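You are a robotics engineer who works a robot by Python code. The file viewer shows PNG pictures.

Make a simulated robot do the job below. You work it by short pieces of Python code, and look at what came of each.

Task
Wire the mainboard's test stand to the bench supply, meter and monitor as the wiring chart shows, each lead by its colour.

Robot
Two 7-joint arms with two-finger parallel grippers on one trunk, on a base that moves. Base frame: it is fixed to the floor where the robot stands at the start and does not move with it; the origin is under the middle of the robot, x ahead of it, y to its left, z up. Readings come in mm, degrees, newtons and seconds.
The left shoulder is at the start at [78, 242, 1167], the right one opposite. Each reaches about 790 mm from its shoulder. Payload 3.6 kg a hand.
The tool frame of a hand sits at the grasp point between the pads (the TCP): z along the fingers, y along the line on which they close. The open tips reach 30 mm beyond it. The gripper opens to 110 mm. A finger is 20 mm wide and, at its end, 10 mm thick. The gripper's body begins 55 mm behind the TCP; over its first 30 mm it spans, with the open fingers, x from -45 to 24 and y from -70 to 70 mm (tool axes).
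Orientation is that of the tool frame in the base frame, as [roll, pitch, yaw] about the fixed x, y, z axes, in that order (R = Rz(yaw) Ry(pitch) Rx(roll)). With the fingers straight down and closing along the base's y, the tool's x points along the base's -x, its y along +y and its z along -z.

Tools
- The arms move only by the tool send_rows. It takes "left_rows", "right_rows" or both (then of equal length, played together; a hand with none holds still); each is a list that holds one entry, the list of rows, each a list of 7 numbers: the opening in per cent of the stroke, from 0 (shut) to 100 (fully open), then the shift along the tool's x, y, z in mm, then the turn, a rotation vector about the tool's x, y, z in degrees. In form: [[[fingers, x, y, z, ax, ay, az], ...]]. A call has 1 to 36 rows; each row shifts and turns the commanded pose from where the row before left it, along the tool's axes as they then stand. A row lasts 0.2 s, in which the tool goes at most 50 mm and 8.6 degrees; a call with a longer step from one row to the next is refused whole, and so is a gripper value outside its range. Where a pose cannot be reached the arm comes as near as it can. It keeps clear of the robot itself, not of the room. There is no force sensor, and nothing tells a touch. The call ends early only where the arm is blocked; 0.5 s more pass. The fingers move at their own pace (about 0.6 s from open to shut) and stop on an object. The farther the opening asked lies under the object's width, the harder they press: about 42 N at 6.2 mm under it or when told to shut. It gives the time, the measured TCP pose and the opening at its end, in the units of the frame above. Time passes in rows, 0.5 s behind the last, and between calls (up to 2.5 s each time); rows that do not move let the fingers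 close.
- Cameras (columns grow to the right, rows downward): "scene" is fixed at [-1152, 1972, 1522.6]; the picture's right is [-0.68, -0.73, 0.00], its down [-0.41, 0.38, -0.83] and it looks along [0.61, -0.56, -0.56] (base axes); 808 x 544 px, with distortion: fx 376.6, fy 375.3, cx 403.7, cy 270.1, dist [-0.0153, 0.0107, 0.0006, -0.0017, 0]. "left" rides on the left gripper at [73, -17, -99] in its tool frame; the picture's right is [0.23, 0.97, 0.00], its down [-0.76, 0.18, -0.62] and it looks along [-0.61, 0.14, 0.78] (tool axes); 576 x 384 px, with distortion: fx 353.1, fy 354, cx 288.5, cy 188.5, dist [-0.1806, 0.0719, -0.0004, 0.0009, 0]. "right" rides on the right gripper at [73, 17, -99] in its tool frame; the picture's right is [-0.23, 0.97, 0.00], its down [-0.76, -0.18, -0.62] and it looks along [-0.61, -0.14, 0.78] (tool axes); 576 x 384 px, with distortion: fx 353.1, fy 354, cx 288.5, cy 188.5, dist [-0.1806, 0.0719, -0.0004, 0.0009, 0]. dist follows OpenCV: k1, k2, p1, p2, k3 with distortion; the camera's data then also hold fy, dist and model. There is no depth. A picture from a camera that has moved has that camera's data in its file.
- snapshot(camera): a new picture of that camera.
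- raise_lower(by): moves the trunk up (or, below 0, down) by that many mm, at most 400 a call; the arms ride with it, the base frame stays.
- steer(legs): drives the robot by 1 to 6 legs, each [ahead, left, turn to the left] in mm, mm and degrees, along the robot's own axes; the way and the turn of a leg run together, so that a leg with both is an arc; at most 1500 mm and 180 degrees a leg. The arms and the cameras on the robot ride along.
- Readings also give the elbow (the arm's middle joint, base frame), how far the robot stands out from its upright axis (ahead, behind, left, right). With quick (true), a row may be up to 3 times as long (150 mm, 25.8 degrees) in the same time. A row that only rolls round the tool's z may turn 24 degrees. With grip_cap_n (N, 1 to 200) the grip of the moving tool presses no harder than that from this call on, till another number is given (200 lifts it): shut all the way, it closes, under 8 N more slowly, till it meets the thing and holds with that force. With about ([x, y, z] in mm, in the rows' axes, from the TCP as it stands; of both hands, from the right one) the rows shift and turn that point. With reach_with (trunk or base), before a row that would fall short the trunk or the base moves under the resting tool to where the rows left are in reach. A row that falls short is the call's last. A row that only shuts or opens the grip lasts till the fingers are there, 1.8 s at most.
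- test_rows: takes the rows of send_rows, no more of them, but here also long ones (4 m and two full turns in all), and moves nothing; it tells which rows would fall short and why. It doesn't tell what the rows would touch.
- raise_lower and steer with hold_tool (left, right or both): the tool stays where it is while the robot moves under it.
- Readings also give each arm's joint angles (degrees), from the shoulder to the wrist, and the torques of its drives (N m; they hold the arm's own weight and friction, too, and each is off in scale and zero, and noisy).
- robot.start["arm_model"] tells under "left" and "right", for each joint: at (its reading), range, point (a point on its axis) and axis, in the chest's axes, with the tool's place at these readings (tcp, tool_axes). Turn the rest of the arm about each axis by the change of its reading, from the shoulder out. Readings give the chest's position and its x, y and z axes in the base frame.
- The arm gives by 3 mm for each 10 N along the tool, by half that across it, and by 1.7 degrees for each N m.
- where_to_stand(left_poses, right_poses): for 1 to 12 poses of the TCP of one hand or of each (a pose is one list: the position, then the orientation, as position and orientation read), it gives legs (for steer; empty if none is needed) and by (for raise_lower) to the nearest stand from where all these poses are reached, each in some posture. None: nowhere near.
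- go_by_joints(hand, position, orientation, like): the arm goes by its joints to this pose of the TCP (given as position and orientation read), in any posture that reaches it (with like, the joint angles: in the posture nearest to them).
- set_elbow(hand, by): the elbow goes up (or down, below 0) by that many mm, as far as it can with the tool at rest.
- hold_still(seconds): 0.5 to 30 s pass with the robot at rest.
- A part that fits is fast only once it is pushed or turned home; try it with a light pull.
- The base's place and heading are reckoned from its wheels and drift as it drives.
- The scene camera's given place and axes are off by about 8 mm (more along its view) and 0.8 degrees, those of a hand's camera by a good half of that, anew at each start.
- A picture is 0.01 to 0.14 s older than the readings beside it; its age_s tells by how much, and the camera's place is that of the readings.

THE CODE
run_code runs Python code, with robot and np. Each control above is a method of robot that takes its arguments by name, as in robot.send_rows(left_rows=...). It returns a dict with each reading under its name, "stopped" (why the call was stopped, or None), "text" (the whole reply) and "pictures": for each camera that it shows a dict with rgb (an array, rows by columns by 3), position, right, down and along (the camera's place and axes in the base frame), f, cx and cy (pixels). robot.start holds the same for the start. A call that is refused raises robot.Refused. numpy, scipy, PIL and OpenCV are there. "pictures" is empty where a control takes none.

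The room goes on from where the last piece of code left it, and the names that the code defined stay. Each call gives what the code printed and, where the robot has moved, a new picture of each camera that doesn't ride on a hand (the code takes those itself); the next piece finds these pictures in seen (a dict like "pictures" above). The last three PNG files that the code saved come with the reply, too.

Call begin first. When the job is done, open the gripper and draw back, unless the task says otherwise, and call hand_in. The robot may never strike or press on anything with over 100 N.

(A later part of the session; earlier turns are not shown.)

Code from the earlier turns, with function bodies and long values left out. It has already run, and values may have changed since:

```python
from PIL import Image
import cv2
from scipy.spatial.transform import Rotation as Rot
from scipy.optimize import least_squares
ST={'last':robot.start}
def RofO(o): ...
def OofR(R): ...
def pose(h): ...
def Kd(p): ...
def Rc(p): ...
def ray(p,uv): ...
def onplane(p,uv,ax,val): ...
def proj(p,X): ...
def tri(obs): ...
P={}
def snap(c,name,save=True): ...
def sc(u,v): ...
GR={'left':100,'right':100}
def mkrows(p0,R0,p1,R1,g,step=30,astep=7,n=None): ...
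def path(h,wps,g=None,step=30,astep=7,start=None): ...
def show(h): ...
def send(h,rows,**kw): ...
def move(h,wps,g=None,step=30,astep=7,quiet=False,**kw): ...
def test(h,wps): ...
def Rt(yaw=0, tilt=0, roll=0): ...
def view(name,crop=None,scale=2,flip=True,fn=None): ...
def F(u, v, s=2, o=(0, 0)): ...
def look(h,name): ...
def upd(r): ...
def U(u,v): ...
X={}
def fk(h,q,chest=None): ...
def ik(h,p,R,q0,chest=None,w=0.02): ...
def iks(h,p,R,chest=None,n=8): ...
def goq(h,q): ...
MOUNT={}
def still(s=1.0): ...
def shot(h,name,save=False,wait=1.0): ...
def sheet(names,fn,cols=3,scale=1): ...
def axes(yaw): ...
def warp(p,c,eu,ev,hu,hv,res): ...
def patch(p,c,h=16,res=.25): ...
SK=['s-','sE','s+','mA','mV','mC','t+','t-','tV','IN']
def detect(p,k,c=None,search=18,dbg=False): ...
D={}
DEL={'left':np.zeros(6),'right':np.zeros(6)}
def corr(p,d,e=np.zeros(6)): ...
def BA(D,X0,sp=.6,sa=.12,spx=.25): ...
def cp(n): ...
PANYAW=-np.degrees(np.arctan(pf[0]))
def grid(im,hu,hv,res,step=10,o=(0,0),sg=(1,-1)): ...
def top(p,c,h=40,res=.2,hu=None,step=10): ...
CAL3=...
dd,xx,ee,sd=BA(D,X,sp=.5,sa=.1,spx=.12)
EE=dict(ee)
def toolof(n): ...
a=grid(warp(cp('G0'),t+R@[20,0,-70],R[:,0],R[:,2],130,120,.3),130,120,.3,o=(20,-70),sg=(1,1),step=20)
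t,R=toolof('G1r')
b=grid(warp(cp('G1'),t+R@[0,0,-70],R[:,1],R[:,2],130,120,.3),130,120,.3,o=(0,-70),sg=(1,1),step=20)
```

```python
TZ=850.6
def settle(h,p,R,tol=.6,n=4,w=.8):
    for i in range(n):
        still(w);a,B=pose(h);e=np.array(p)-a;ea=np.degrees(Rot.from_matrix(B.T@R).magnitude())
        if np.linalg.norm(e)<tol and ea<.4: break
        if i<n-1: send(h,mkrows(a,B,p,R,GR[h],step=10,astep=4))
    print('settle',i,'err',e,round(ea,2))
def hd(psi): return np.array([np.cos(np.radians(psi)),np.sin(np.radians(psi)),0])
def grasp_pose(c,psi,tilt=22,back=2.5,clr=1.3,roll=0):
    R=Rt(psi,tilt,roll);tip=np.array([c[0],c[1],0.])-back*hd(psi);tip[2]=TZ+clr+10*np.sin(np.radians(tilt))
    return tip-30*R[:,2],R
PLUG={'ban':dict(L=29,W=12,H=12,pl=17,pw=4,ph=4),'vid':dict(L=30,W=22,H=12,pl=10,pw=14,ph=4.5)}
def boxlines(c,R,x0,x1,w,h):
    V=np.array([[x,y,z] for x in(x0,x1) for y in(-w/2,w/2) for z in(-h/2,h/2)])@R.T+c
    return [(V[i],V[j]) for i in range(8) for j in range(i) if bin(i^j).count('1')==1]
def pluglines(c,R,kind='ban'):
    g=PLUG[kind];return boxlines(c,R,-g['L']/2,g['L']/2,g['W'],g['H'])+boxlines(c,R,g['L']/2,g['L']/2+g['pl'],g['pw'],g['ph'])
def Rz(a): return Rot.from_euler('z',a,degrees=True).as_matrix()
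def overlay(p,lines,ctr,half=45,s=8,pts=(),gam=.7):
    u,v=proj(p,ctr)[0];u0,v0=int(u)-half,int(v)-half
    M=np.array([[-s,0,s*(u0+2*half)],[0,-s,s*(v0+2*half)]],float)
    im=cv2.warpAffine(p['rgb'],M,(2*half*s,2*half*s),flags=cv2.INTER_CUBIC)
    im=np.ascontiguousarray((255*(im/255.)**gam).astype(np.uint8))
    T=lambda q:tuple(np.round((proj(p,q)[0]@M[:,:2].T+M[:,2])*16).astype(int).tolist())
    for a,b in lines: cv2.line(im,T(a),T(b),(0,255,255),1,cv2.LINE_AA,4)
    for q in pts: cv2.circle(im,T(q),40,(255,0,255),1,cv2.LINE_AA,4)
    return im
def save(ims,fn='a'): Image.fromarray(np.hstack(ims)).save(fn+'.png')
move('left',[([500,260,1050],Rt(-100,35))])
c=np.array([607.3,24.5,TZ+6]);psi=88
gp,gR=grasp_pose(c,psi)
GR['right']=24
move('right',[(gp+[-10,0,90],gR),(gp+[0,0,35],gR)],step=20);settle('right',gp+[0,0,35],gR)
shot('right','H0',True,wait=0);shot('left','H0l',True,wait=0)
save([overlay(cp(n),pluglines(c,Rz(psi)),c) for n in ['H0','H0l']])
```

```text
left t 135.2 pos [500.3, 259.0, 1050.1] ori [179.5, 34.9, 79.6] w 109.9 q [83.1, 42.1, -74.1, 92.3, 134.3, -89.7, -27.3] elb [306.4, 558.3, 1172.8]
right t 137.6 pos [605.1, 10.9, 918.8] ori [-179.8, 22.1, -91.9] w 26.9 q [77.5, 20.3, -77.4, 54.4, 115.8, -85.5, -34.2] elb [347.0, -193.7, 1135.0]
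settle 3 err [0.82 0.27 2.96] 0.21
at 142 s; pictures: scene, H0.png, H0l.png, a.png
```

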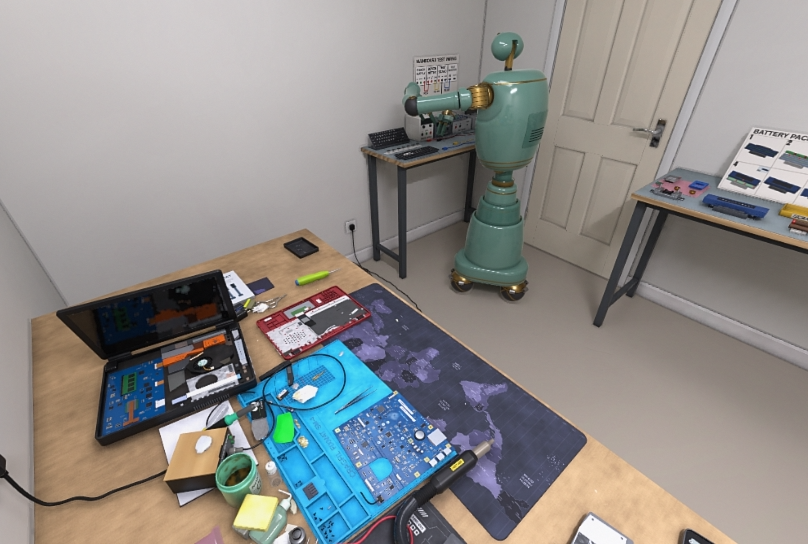

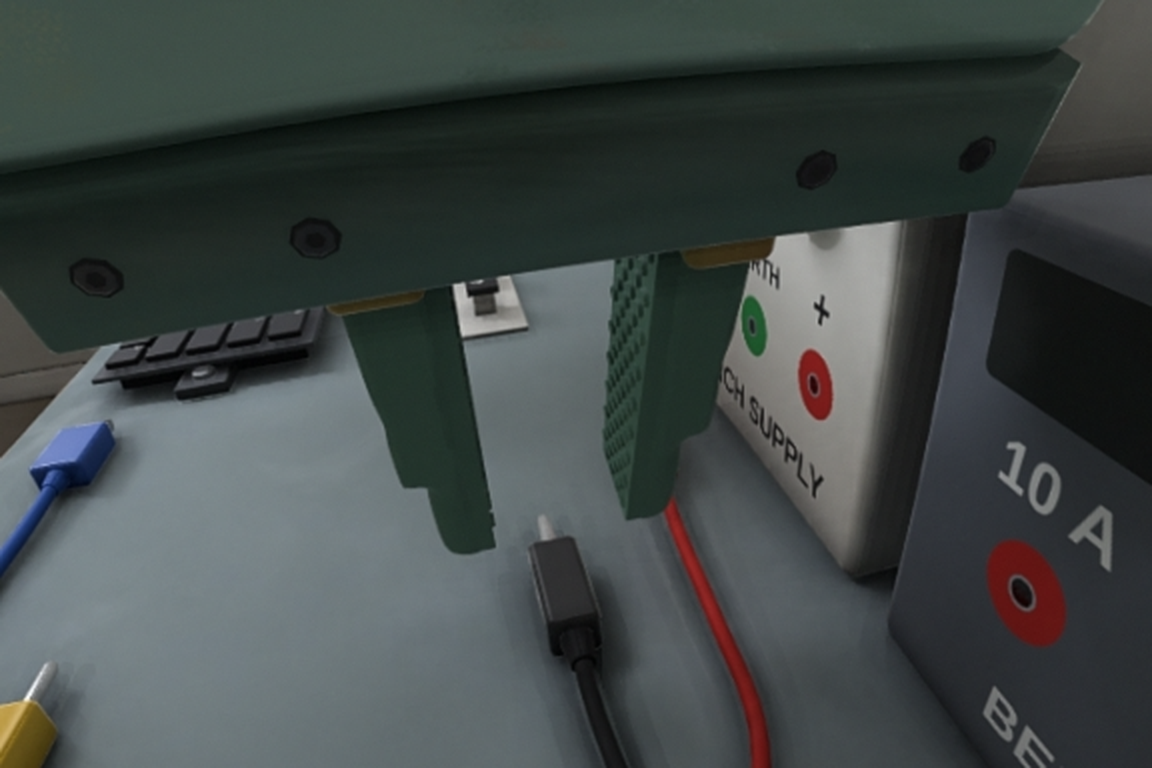

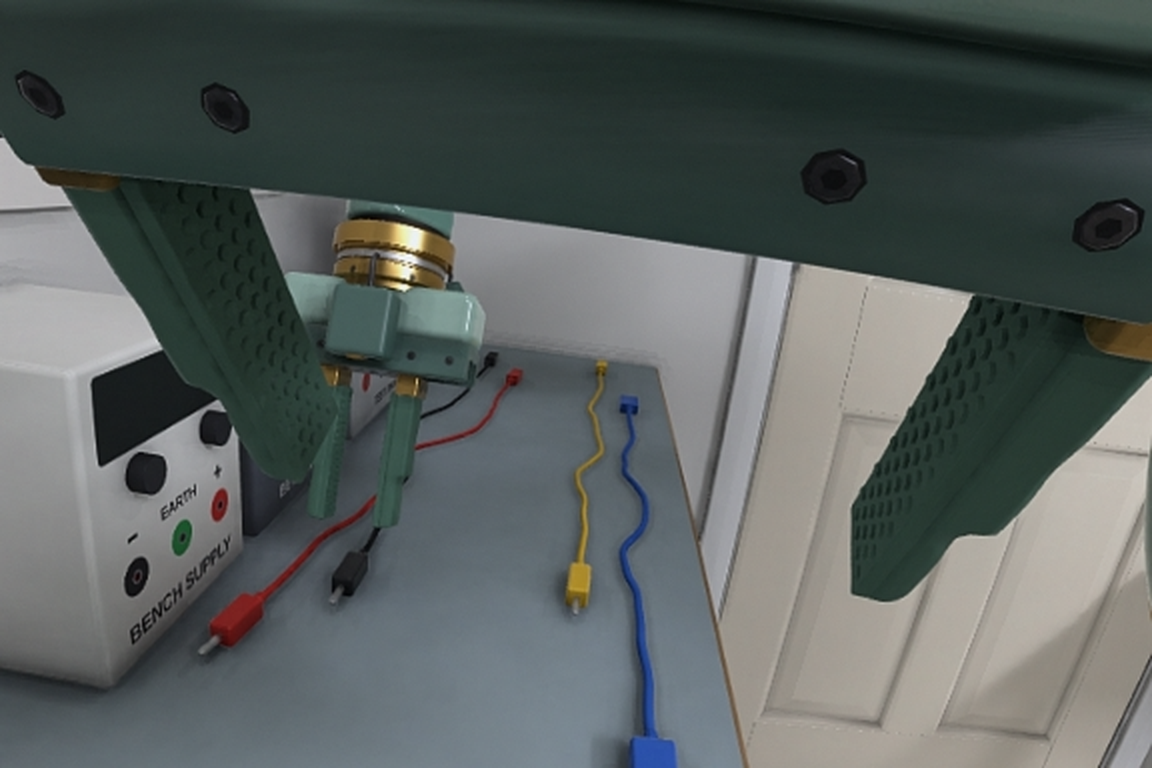

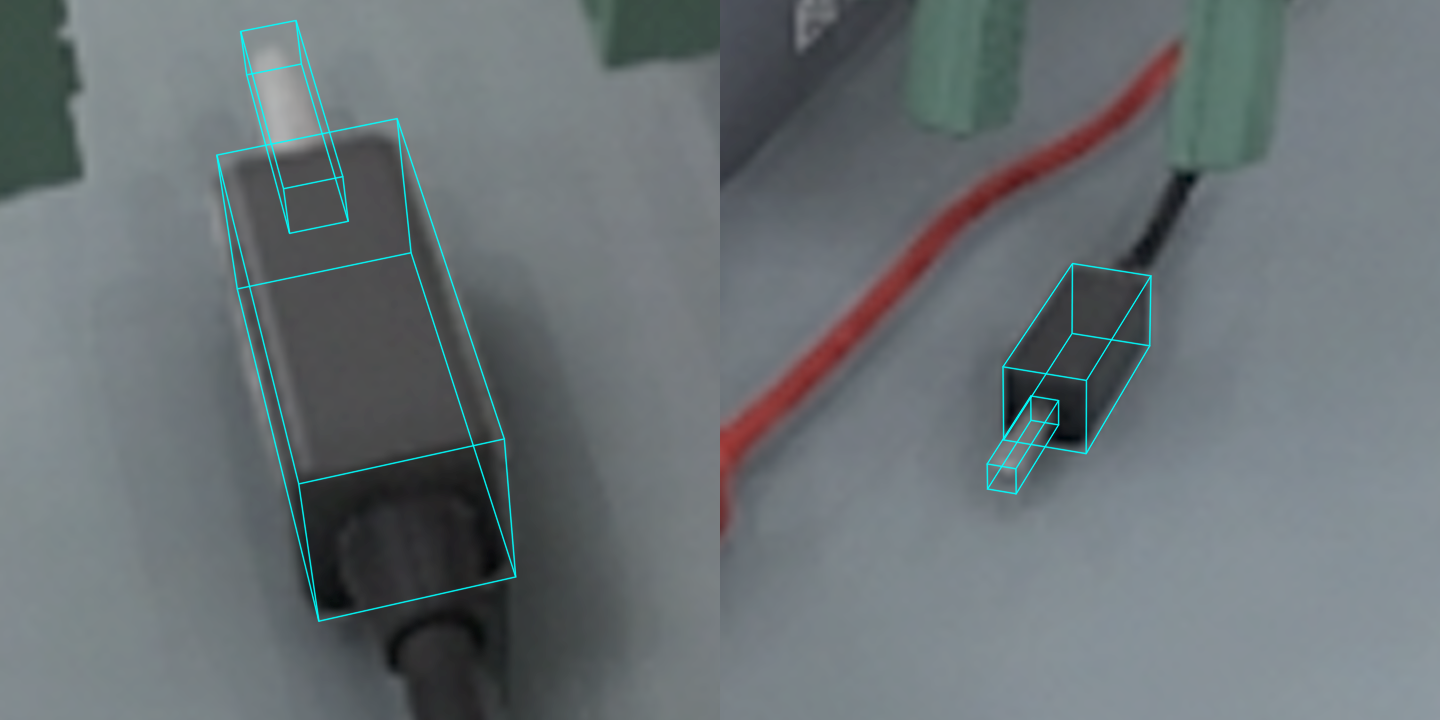

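```python
def rel(h,d,n=1,g=None,**kw):
    a,B=pose(h);return send(h,mkrows(a,B,a+np.array(d,float),B,GR[h] if g is None else g,n=n),**kw)
def pr(h,tag=''):
    r=ST['last'];print(tag,r['time'],r[h+'_position'],r[h+'_orientation'],'w',r[h+'_grip_width'],'chest',r['chest position'],'tq',r[h+'_joint torques'])
print(gp+[0,0,35]);pr('right')
for d in [[0,0,0],[0,0,3],[0,0,3],[0,0,-1],[0,0,-1],[-2,0,0],[0,2,0]]:
    rel('right',d);pr('right',str(d));still(1);pr('right','   still')
```

```text
[606.82  10.77 918.46]
 142.3 [606.0, 10.5, 915.5] [-179.8, 22.1, -91.9] w 26.9 chest [40.0, 131.5, 1227.4] tq [19.55, 1.27, 4.67, 0.99, 0.28, 0.14, 0.12]
[0, 0, 0] 142.6 [606.0, 10.5, 915.5] [-179.8, 22.1, -91.9] w 26.9 chest [40.0, 131.5, 1227.4] tq [19.48, 1.24, 4.66, 0.95, 0.28, 0.19, 0.12]
   still 143.6 [605.9, 10.5, 915.5] [-179.8, 22.1, -91.9] w 26.9 chest [40.0, 131.5, 1227.4] tq [19.47, 1.33, 4.79, 0.97, 0.28, 0.14, 0.13]
[0, 0, 3] 144.1 [606.3, 8.6, 919.1] [-179.8, 22.1, -91.9] w 26.9 chest [40.0, 131.6, 1227.4] tq [19.7, 1.67, 4.77, 1.04, 0.28, 0.09, 0.16]
   still 145.1 [606.3, 8.4, 918.9] [-179.8, 22.1, -91.9] w 26.9 chest [40.0, 131.5, 1227.4] tq [19.38, 1.23, 4.78, 0.99, 0.29, 0.16, 0.11]
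[0, 0, 3] 145.7 [606.4, 9.9, 922.3] [-179.8, 22.1, -91.9] w 26.9 chest [40.0, 131.5, 1227.4] tq [19.8, 0.89, 4.8, 0.74, 0.31, 0.1, 0.1]
   still 146.7 [606.4, 10.1, 922.2] [-179.8, 22.1, -91.9] w 26.9 chest [40.0, 131.5, 1227.4] tq [19.43, 1.32, 4.69, 0.85, 0.29, 0.15, 0.11]
[0, 0, -1] 147.1 [606.6, 8.2, 921.6] [-179.8, 22.1, -91.9] w 26.9 chest [40.0, 131.5, 1227.4] tq [19.2, 1.8, 4.92, 1.25, 0.26, 0.23, 0.09]
   still 148.1 [606.6, 8.1, 921.6] [-179.8, 22.1, -91.9] w 26.9 chest [40.0, 131.5, 1227.4] tq [19.44, 1.42, 4.72, 0.87, 0.27, 0.16, 0.12]
[0, 0, -1] 148.5 [607.0, 9.7, 919.6] [-179.8, 22.1, -91.9] w 26.9 chest [40.0, 131.5, 1227.4] tq [19.38, 1.05, 5.0, 0.8, 0.22, 0.24, 0.1]
   still 149.5 [607.0, 9.8, 919.7] [-179.8, 22.1, -91.9] w 26.9 chest [40.0, 131.5, 1227.4] tq [19.48, 1.43, 4.72, 0.95, 0.29, 0.16, 0.13]
[-2, 0, 0] 150.2 [604.8, 9.0, 920.3] [179.8, 22.3, -92.1] w 26.9 chest [40.0, 131.6, 1227.4] tq [19.22, 0.73, 5.05, 0.97, 0.33, 0.13, 0.1]
   still 151.2 [604.9, 9.2, 920.4] [179.8, 22.4, -92.1] w 26.9 chest [40.0, 131.5, 1227.4] tq [19.55, 1.47, 4.73, 0.89, 0.29, 0.15, 0.13]
[0, 2, 0] 151.6 [604.9, 11.2, 919.4] [179.8, 22.4, -92.1] w 26.9 chest [40.0, 131.6, 1227.4] tq [19.97, 1.1, 4.59, 0.65, 0.19, 0.18, 0.14]
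   still 152.6 [604.9, 11.2, 919.4] [179.8, 22.4, -92.1] w 26.9 chest [40.0, 131.5, 1227.4] tq [19.41, 1.25, 4.65, 0.89, 0.3, 0.15, 0.13]
at 153 s; pictures: scene
```

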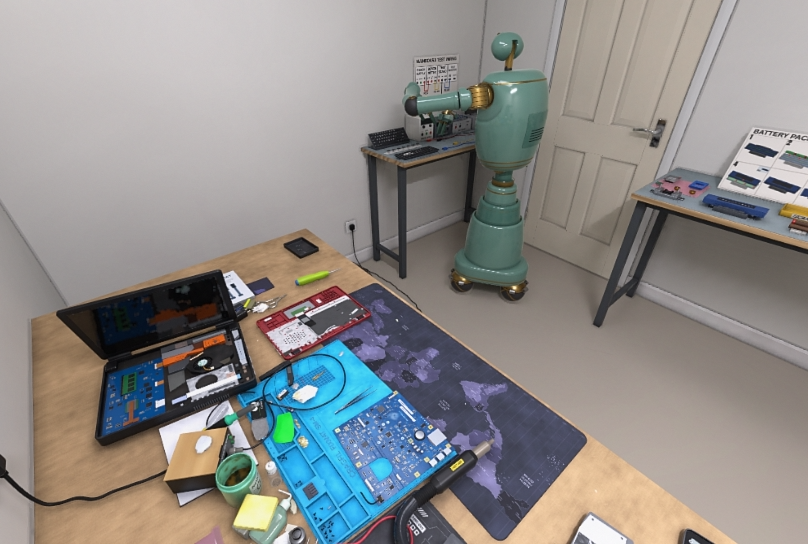

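```python
def locate(n,keys=SK,search=5,sp=.5,sa=.1,spx=.12,verbose=False):
    p=corr(P[n],DEL[P[n]['hand']]);ob={}
    for k in keys:
        d=detect(p,k,search=search)
        if d: ob[k]=d[0]
    if not ob: return np.zeros(6),ob
    def f(e):
        q=corr(P[n],DEL[P[n]['hand']],e)
        return np.r_[((proj(q,[X[k] for k in ob])-np.array(list(ob.values())))/spx).ravel(),e/np.array([sp]*3+[sa]*3)]
    s=least_squares(f,np.zeros(6),loss='soft_l1',f_scale=2);EE[n]=s.x
    if verbose: print(n,list(ob),'e',s.x,'res px',np.abs(s.fun[:-6]*spx).max().round(2))
    return s.x,ob
cum=np.zeros(3)
for i,(d,n) in enumerate([([0,0,0],1),([0,0,1],1),([0,0,1],1),([0,0,1],3),([0,0,1],3),([0,1,0],3),([0,1,0],3),([0,1,0],3),([0,-3,0],6),([0,0,-4],6)]):
    rel('right',d,n);cum+=d;pe=np.array(ST['last']['right_position']);shot('right','T');e,ob=locate('T',['mA','s+','sE'],sp=1,sa=.05)
    t,R=toolof('T');print(d,n,'end',pe-cum,'read',t-cum,'cam',t+e[:3]-cum,OofR(R),list(ob),ST['last']['right_joint angles'])
```

```text
[0, 0, 0] 1 end [604.9  11.1 919.4] read [605.44  10.82 919.67] cam [605.33  11.19 919.62] [179.75  22.37 -92.17] ['mA', 's+', 'sE'] [77.5, 20.1, -77.0, 54.0, 116.2, -86.0, -34.2]
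[0, 0, 1] 1 end [605.3  11.2 919.8] read [605.19  10.54 919.94] cam [605.29  10.45 918.98] [179.73  22.47 -92.1 ] ['mA', 's+', 'sE'] [77.5, 20.2, -76.9, 54.1, 116.3, -86.1, -34.2]
[0, 0, 1] 1 end [606.3  11.3 921. ] read [604.2   11.4  920.34] cam [605.73  10.52 919.34] [179.72  22.42 -92.07] ['mA', 's+', 'sE'] [77.6, 20.2, -76.9, 54.0, 116.4, -86.3, -34.1]
[0, 0, 1] 3 end [606.3  11.2 920.7] read [605.34  10.14 918.59] cam [606.29  10.6  919.71] [179.73  22.38 -92.13] ['mA', 's+', 'sE'] [77.8, 20.1, -76.9, 53.9, 116.5, -86.5, -34.1]
[0, 0, 1] 3 end [606.3  12.1 919. ] read [606.8   11.77 920.12] cam [606.03  10.98 919.82] [179.77  22.45 -92.24] ['mA', 's+', 'sE'] [77.8, 20.2, -76.8, 54.2, 116.5, -86.5, -33.8]
[0, 1, 0] 3 end [606.   11.6 918.5] read [605.43  11.9  917.94] cam [605.65  10.65 919.22] [179.75  22.36 -92.16] ['mA', 's+', 'sE'] [77.8, 20.1, -76.9, 54.2, 116.4, -86.5, -33.8]
[0, 1, 0] 3 end [604.3  10.1 918.7] read [605.08  10.36 918.4 ] cam [605.17  10.49 919.28] [179.76  22.39 -92.08] ['mA', 's+', 'sE'] [77.8, 20.2, -76.9, 54.4, 116.4, -86.4, -33.6]
[0, 1, 0] 3 end [604.2  10.9 919.6] read [605.62   9.98 918.68] cam [605.49  10.4  919.26] [179.8   22.37 -92.22] ['mA', 's+', 'sE'] [77.8, 20.0, -76.9, 54.2, 116.3, -86.4, -33.6]
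[0, -3, 0] 6 end [604.6  10.7 919.5] read [604.92   9.97 918.08] cam [604.94  10.52 919.01] [179.78  22.43 -92.19] ['mA', 's+', 'sE'] [77.6, 20.5, -76.8, 54.6, 116.3, -86.5, -33.7]
[0, 0, -4] 6 end [605.5  10.4 921.3] read [604.96  10.69 919.61] cam [605.27  10.19 919.57] [179.86  22.43 -92.08] ['mA', 's+', 'sE'] [77.3, 20.2, -76.7, 54.1, 116.1, -86.2, -34.2]
at 171 s; pictures: scene
```

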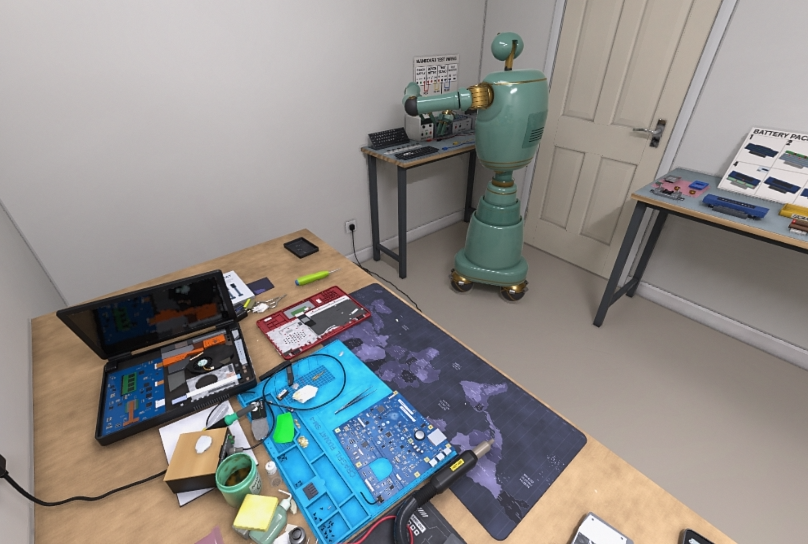

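```python
CMD={h:pose(h) for h in ['left','right']}
def bad(r): return bool(r.get('stopped')) or 'out of reach' in r['text'] or 'blocked' in r['text']
def go(h,wps,g=None,step=30,astep=7,quiet=False,**kw):
    rows=path(h,wps,g,step,astep,start=CMD[h]);R=CMD[h][1]
    for _,R1 in wps: R=R if R1 is None else R1
    for i in range(0,len(rows),36):
        r=upd(robot.send_rows(**{h+'_rows':[rows[i:i+36]]},**kw))
        if bad(r): break
    GR[h]=rows[-1][0]
    if bad(r): CMD[h]=pose(h);show(h);raise RuntimeError('move fell short')
    CMD[h]=(np.array(wps[-1][0],float),R)
    if not quiet: print('  d',pose(h)[0]-CMD[h][0],end=' ');show(h)
    return r
def by(h,d,step=10,**kw): return go(h,[(CMD[h][0]+np.array(d,float),None)],step=step,**kw)
def grip(h,g,n=1,**kw):
    r=send(h,[[float(g),0,0,0,0,0,0]]*n,**kw);print('grip',r[h+'_grip_width']);return r
def tooltrue(n):
    p=P[n];e=EE.get(n,np.zeros(6));t,M=MOUNT[p['hand']];R=Rot.from_rotvec(np.radians(e[3:])).as_matrix()@Rc(p)@M.T
    return p['position']+e[:3]-R@t,R
def fix(h,n,keys=SK,gain=.7,save=False,wait=1.0,search=5):
    EE.pop(n,None);shot(h,n,save,wait);e,ob=locate(n,keys,search=search,sp=.8,sa=.1,verbose=True)
    t,R=tooltrue(n);p0,R0=CMD[h];dv=Rot.from_matrix(R@R0.T).as_rotvec()
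    g=gain if len(ob)>=2 else gain*.6
    if np.linalg.norm(t-p0)>3: g=1
    print('  true-cmd',t-p0,np.degrees(dv))
    if gain>0: CMD[h]=(p0+g*(t-p0),Rot.from_rotvec(dv*(1 if np.degrees(np.linalg.norm(dv))>.4 else .6*g)).as_matrix()@R0)
CMD['right']=tooltrue('T')
gp,gR=grasp_pose(np.array([607.1,24.7,0]),88)
go('right',[(gp+[0,0,15],gR)],step=8);fix('right','H1')
go('right',[(gp,gR)],step=4);fix('right','H2',save=True);shot('left','H2l',True,0)
```

```text
d [-0.22  1.83  1.84] right t 172.0 pos [606.4, 12.8, 900.3] ori [179.9, 21.8, -92.1] w 26.9 q [75.8, 18.2, -76.6, 50.3, 114.5, -84.8, -36.8] elb [349.4, -180.1, 1124.8]
H1 ['s+', 'mA'] e [-0.39  0.11  0.4  -0.   -0.    0.04] res px 0.02
  true-cmd [0.44 0.05 1.15] [-0.33  0.15 -0.1 ]
  d [-1.32 -0.67 -0.86] right t 174.1 pos [605.3, 10.3, 882.6] ori [179.9, 21.8, -92.1] w 26.9 q [74.2, 17.2, -76.3, 47.9, 113.2, -83.2, -39.2] elb [342.8, -175.6, 1116.0]
H2 ['mA'] e [ 0.28 -0.58 -0.14 -0.01 -0.   -0.02] res px 0.0
  true-cmd [-0.94 -1.28 -0.82] [-0.27  0.19 -0.09]
at 175 s; pictures: scene, H2.png, H2l.png
```

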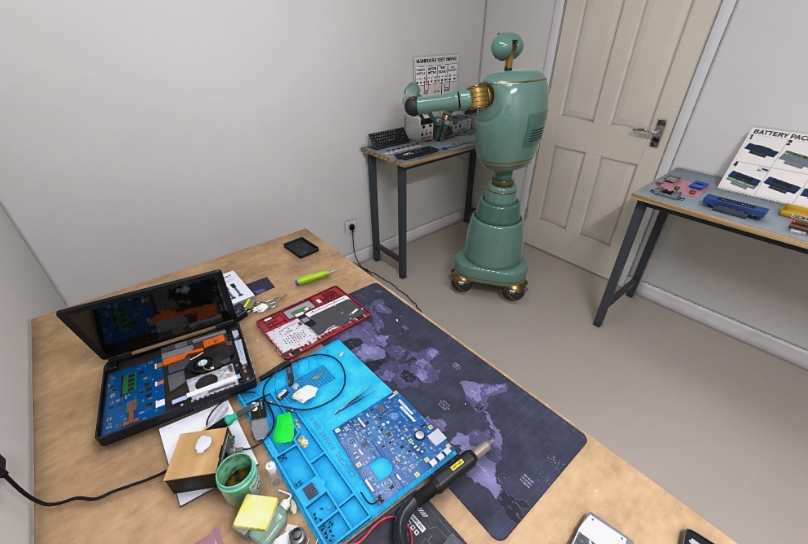

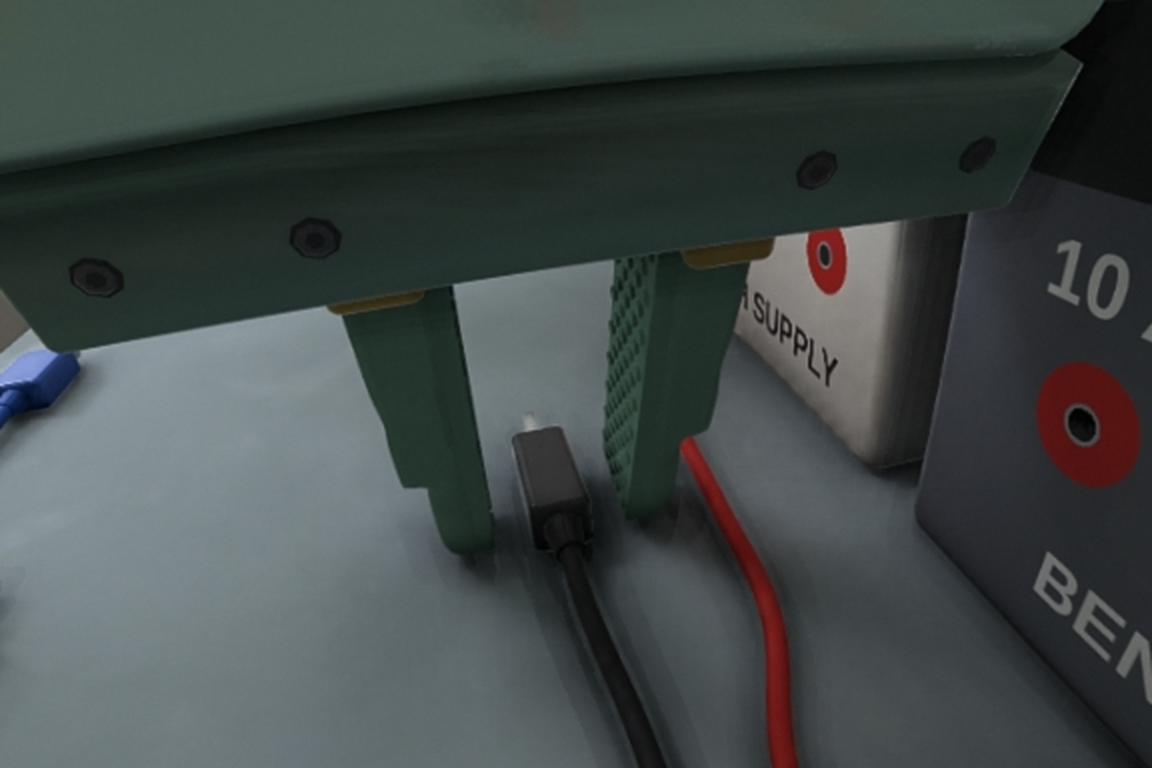

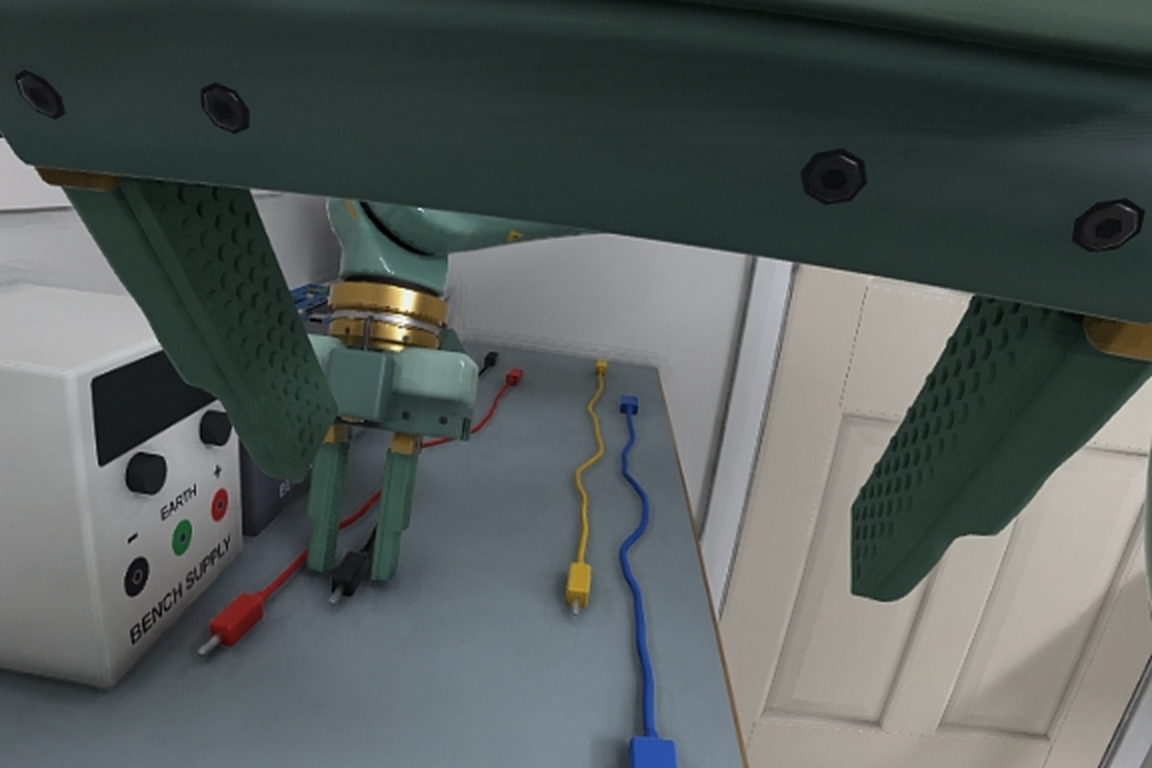

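```python
grip('right',0);fix('right','H3',gain=0)
HB={}
def handplug(n,c,psi):
    t,R=tooltrue(n);return R.T@(np.array(c)-t),R.T@Rz(psi)
def inworld(n,hp):
    t,R=tooltrue(n);return t+R@hp[0],R@hp[1]
hp=handplug('H3',[607.1,24.7,TZ+6],88);print(hp[0])
by('right',[-5,0,30],step=8);fix('right','H4',save=True)
save([overlay(cp(n),pluglines(*inworld(n,hp)),inworld(n,hp)[0]) for n in ['H3','H4']])
```

```text
grip 11.8
  true-cmd [ 0.28  0.62 -1.22] [-0.25  0.15  0.03]
[-3.35 -0.2  28.55]
  d [0.17 1.27 0.08] right t 177.9 pos [601.4, 11.7, 913.2] ori [179.8, 21.8, -92.1] w 11.8 q [76.3, 20.3, -76.2, 54.9, 114.5, -86.2, -33.4] elb [347.1, -193.3, 1130.9]
H4 ['sE', 's+', 'mA'] e [-0.37  0.21  0.59  0.01 -0.    0.05] res px 0.03
  true-cmd [ 0.47  0.76 -0.6 ] [-0.21  0.26 -0.02]
at 179 s; pictures: scene, H4.png, a.png
```

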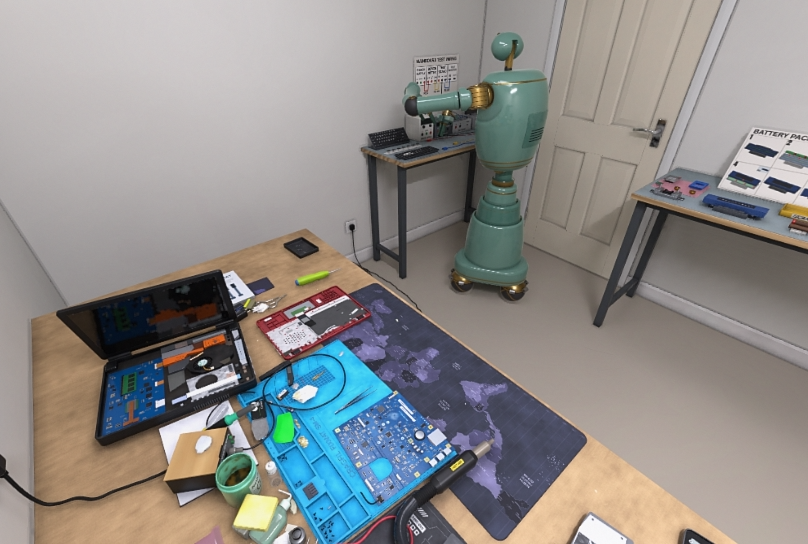

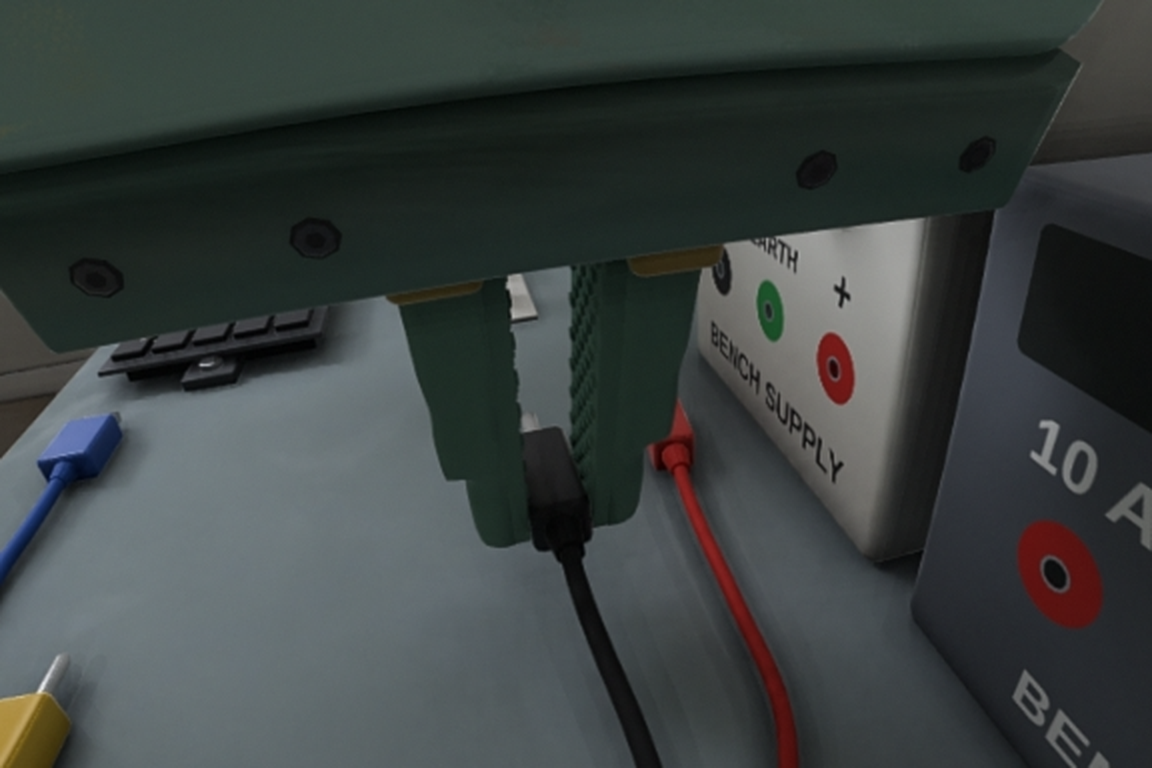

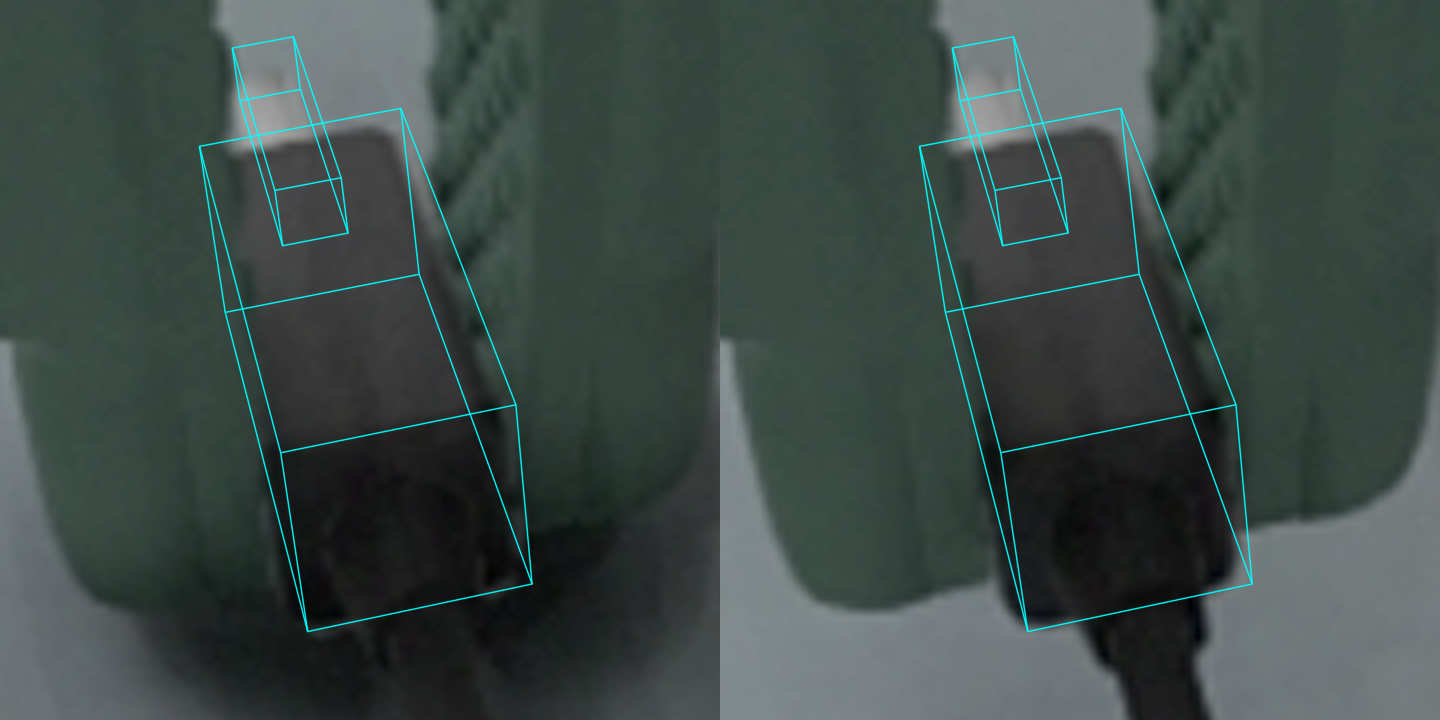

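```python
gp,gR=grasp_pose(np.array([518,20,0]),100)
go('right',[(gp+[0,0,30],gR)],step=15,astep=4);go('right',[(gp+[0,0,.3],gR)],step=6)
grip('right',24);by('right',[0,0,50],step=12)
go('right',[([540,-60,1000],Rt(40,5))]);fix('right','H5',save=True)
Image.fromarray(top(cp('H5'),np.array([570,-40,853.]),h=130,hu=170,res=.3,step=20)).save('a.png')
```

```text
d [0.81 0.73 0.24] right t 180.7 pos [521.2, 7.2, 913.7] ori [-179.6, 21.8, -80.0] w 11.8 q [73.8, 32.6, -79.0, 81.3, 114.3, -86.1, -31.1] elb [317.5, -256.3, 1122.8]
  d [-1.49 -0.97  1.74] right t 182.0 pos [518.9, 5.5, 885.5] ori [-179.6, 21.8, -79.9] w 11.8 q [70.6, 31.7, -78.9, 78.9, 111.4, -83.4, -34.2] elb [314.1, -249.7, 1109.9]
grip 26.7
  d [-2.29 -0.37 -0.66] right t 184.0 pos [518.1, 6.1, 933.1] ori [-179.6, 21.7, -79.8] w 26.7 q [75.4, 33.6, -78.4, 83.3, 116.0, -88.2, -28.9] elb [318.7, -259.1, 1128.4]
  d [ 0.1 -0.4 -1.5] right t 186.3 pos [540.1, -60.4, 998.5] ori [-179.8, 5.1, -140.1] w 26.7 q [94.3, 37.4, -93.1, 88.7, 116.3, -96.5, 40.9] elb [323.3, -280.1, 1212.0]
H5 ['s+', 'mV', 'mC', 't+'] e [-0.04  0.26  0.94 -0.07 -0.04  0.05] res px 0.04
  true-cmd [-0.01 -0.35 -0.98] [-0.03 -0.2   0.06]
at 187 s; pictures: scene, H5.png, a.png
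```

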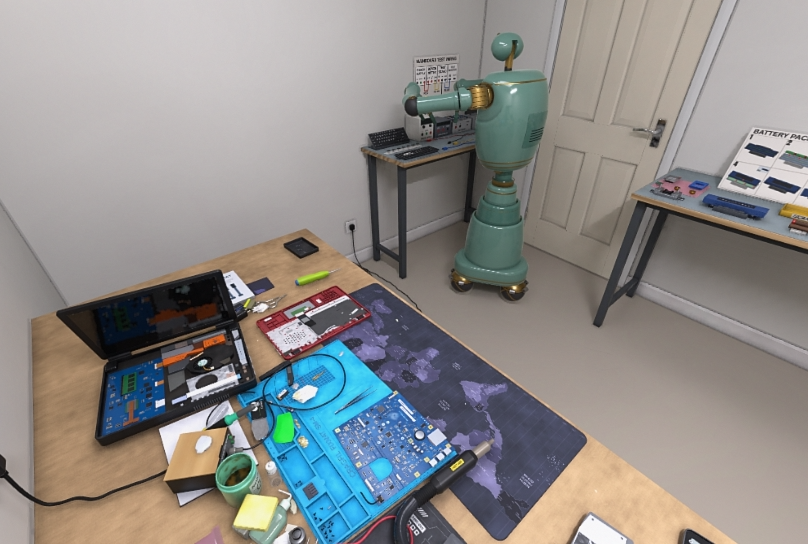

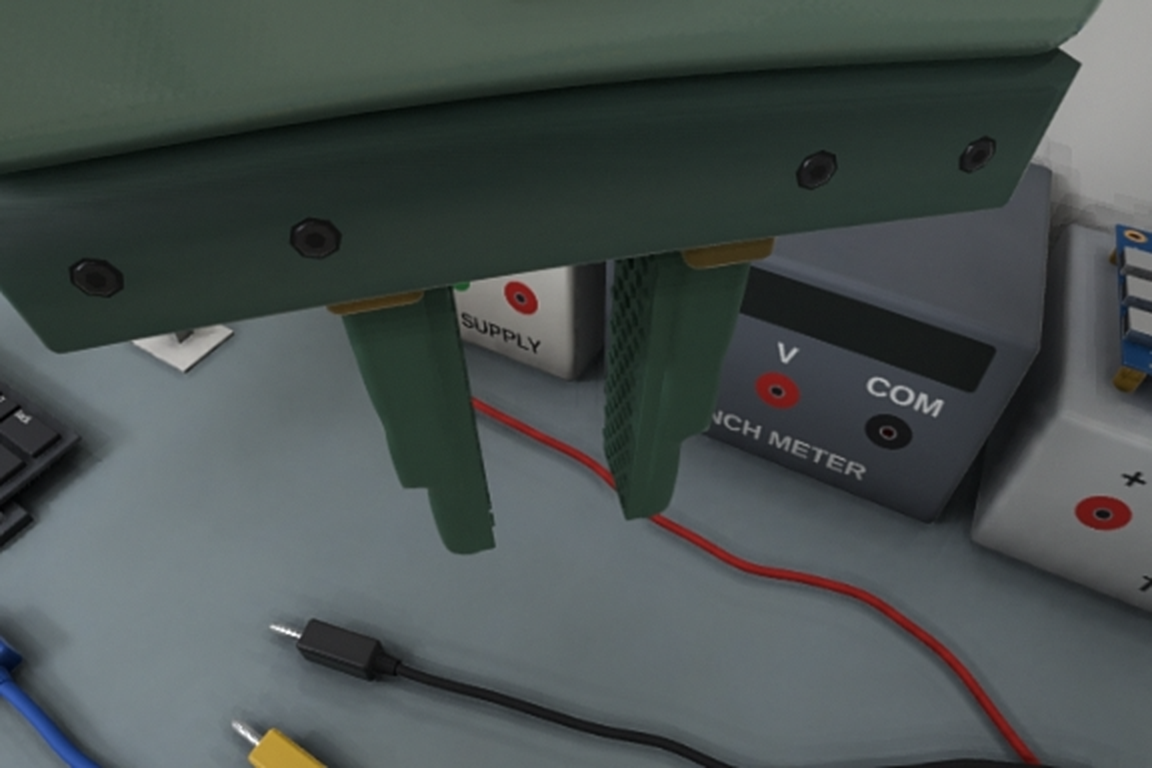

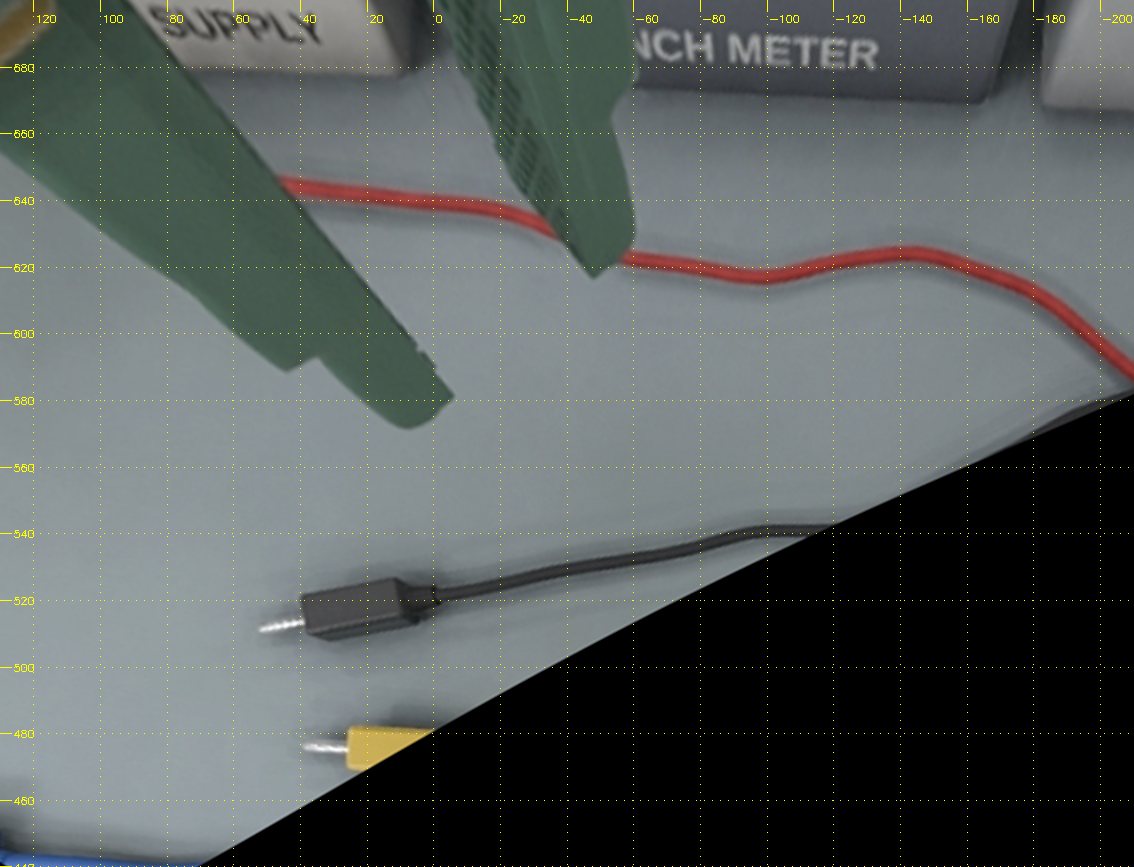

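```python
def bodypts(p,R,w=26):
    B=[[x,y,z] for x in(-23,23) for y in(-55,55) for z in(-55,-105)]+[[-45,y,z] for y in(-17,17) for z in(-57,-98)]+[[x,y,z] for x in(-10,10) for y in(-w/2-10,w/2+10) for z in(30,)]+[[x,y,z] for x in(-13,13) for y in(-w/2-15,w/2+15) for z in(0,-55)]
    return np.array(B,float)@R.T+p
def pdist(Q):
    n,l,u=axes(PANYAW);return (X['mV']-np.atleast_2d(Q))@n
gp,gR=grasp_pose(np.array([618.3,-88,0]),50,tilt=8,back=-3,clr=.9)
print('panel clearance',pdist(bodypts(gp,gR)).min())
go('right',[(gp+[-15,0,50],gR),(gp+[0,0,14],gR)],step=12);fix('right','H6');go('right',[(gp+[0,0,12],gR)]);fix('right','H7',save=True);shot('left','H7l',True,0)
```

```text
panel clearance 2.1798191061480656
  d [-1.44  1.3   2.7 ] right t 190.1 pos [616.1, -87.6, 899.3] ori [-180.0, 8.1, -129.9] w 26.7 q [80.6, 26.5, -86.3, 56.0, 107.6, -85.0, 3.7] elb [338.9, -223.6, 1143.8]
H6 ['mC'] e [-0.26  0.12 -0.31  0.    0.02  0.01] res px 0.0
  true-cmd [-1.41 -0.44  2.01] [ 0.07 -0.1   0.01]
  d [-0.24 -0.1   2.2 ] right t 191.7 pos [617.3, -89.0, 896.8] ori [-180.0, 8.1, -129.9] w 26.7 q [80.3, 26.4, -86.3, 55.8, 107.3, -84.7, 3.4] elb [338.6, -226.7, 1143.9]
H7 ['mC'] e [ 0.13 -0.09  0.16 -0.   -0.01 -0.  ] res px 0.0
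  true-cmd [-1.04  0.29  1.06] [ 0.08 -0.17  0.04]
at 193 s; pictures: scene, H7.png, H7l.png
```

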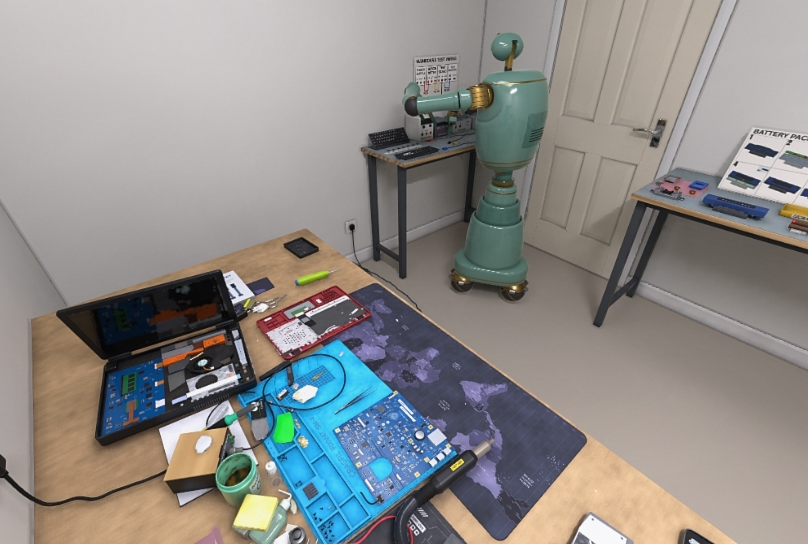

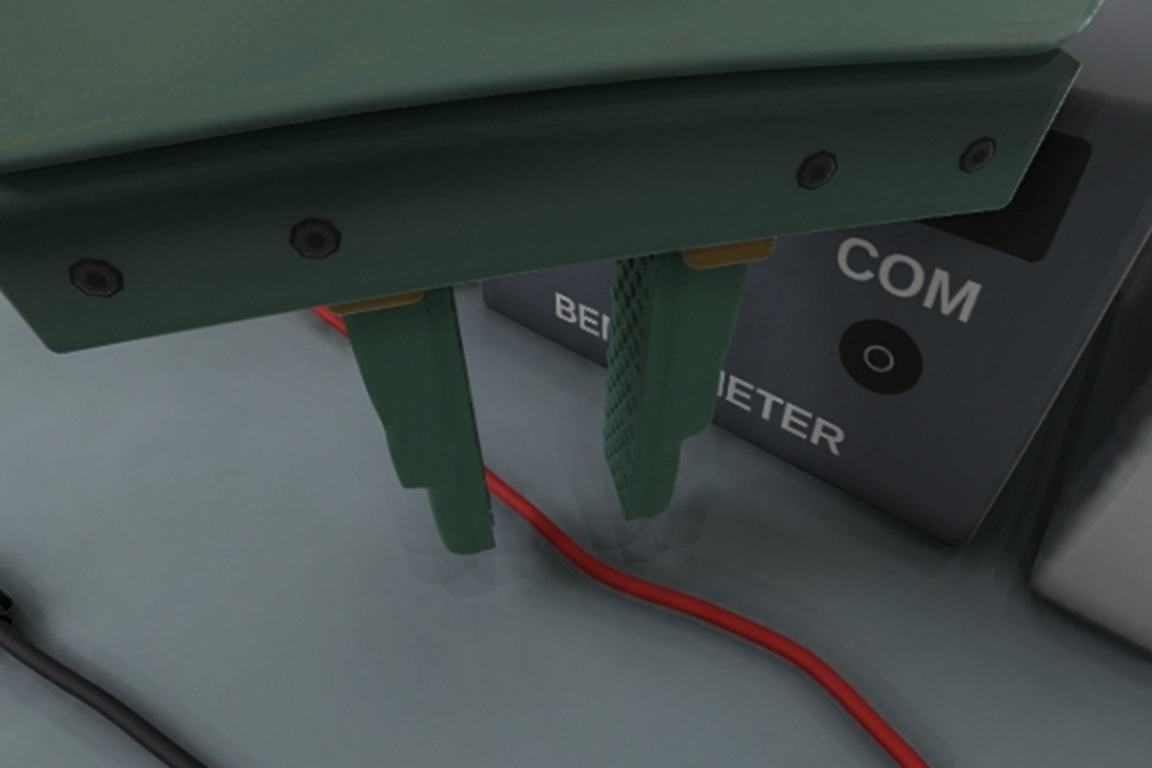

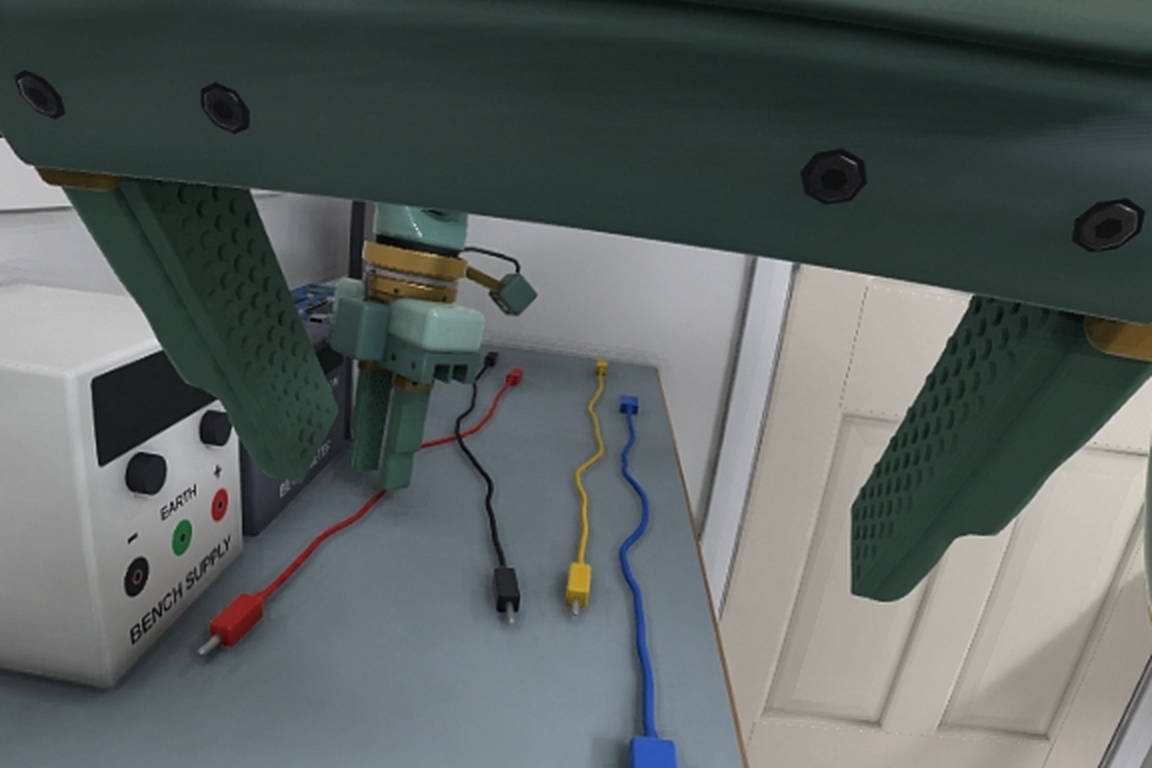

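```python
g2=gp+[-3,2,-.5]
go('right',[(g2+[0,0,10],gR)]);go('right',[(g2,gR)],step=4)
grip('right',1.2);still(.5);pr('right')
by('right',[-8,0,8],step=5)
go('right',[([575,-105,g2[2]+12],Rt(85,8))],step=8,astep=4)
fix('right','H8',save=True);shot('left','H8l',True,0)
```

```text
d [-0.24  0.6   0.7 ] right t 193.3 pos [614.3, -86.3, 892.8] ori [-179.9, 8.1, -129.9] w 26.7 q [80.1, 26.5, -86.4, 56.3, 106.9, -84.3, 3.9] elb [340.1, -223.3, 1143.5]
  d [1.36 0.8  1.  ] right t 194.2 pos [615.9, -86.1, 883.1] ori [-180.0, 8.1, -129.9] w 26.7 q [79.0, 25.8, -86.3, 54.9, 106.1, -83.2, 2.6] elb [339.3, -220.3, 1135.5]
grip 2.3
 195.3 [616.3, -85.9, 883.3] [-179.9, 8.0, -129.9] w 2.3 chest [39.6, 130.7, 1227.0] tq [18.29, 1.23, 4.44, 0.29, 0.23, 0.08, 0.14]
  d [-0.84  0.1   0.6 ] right t 196.3 pos [605.7, -86.8, 890.7] ori [-180.0, 8.1, -129.9] w 2.2 q [79.5, 28.3, -86.6, 60.1, 106.0, -83.9, 5.7] elb [335.7, -236.8, 1140.3]
  d [ 0.7 -0.1  0.7] right t 198.6 pos [575.7, -105.1, 894.8] ori [180.0, 7.8, -95.0] w 2.0 q [78.1, 34.0, -84.4, 67.1, 110.3, -89.2, -26.9] elb [319.4, -264.8, 1141.0]
H8 ['mV', 'mC'] e [ 0.35  0.03  0.1   0.   -0.01 -0.01] res px 0.01
  true-cmd [-0.02  0.24 -0.72] [-0.1  -0.03  0.04]
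at 200 s; pictures: scene, H8.png, H8l.png
```

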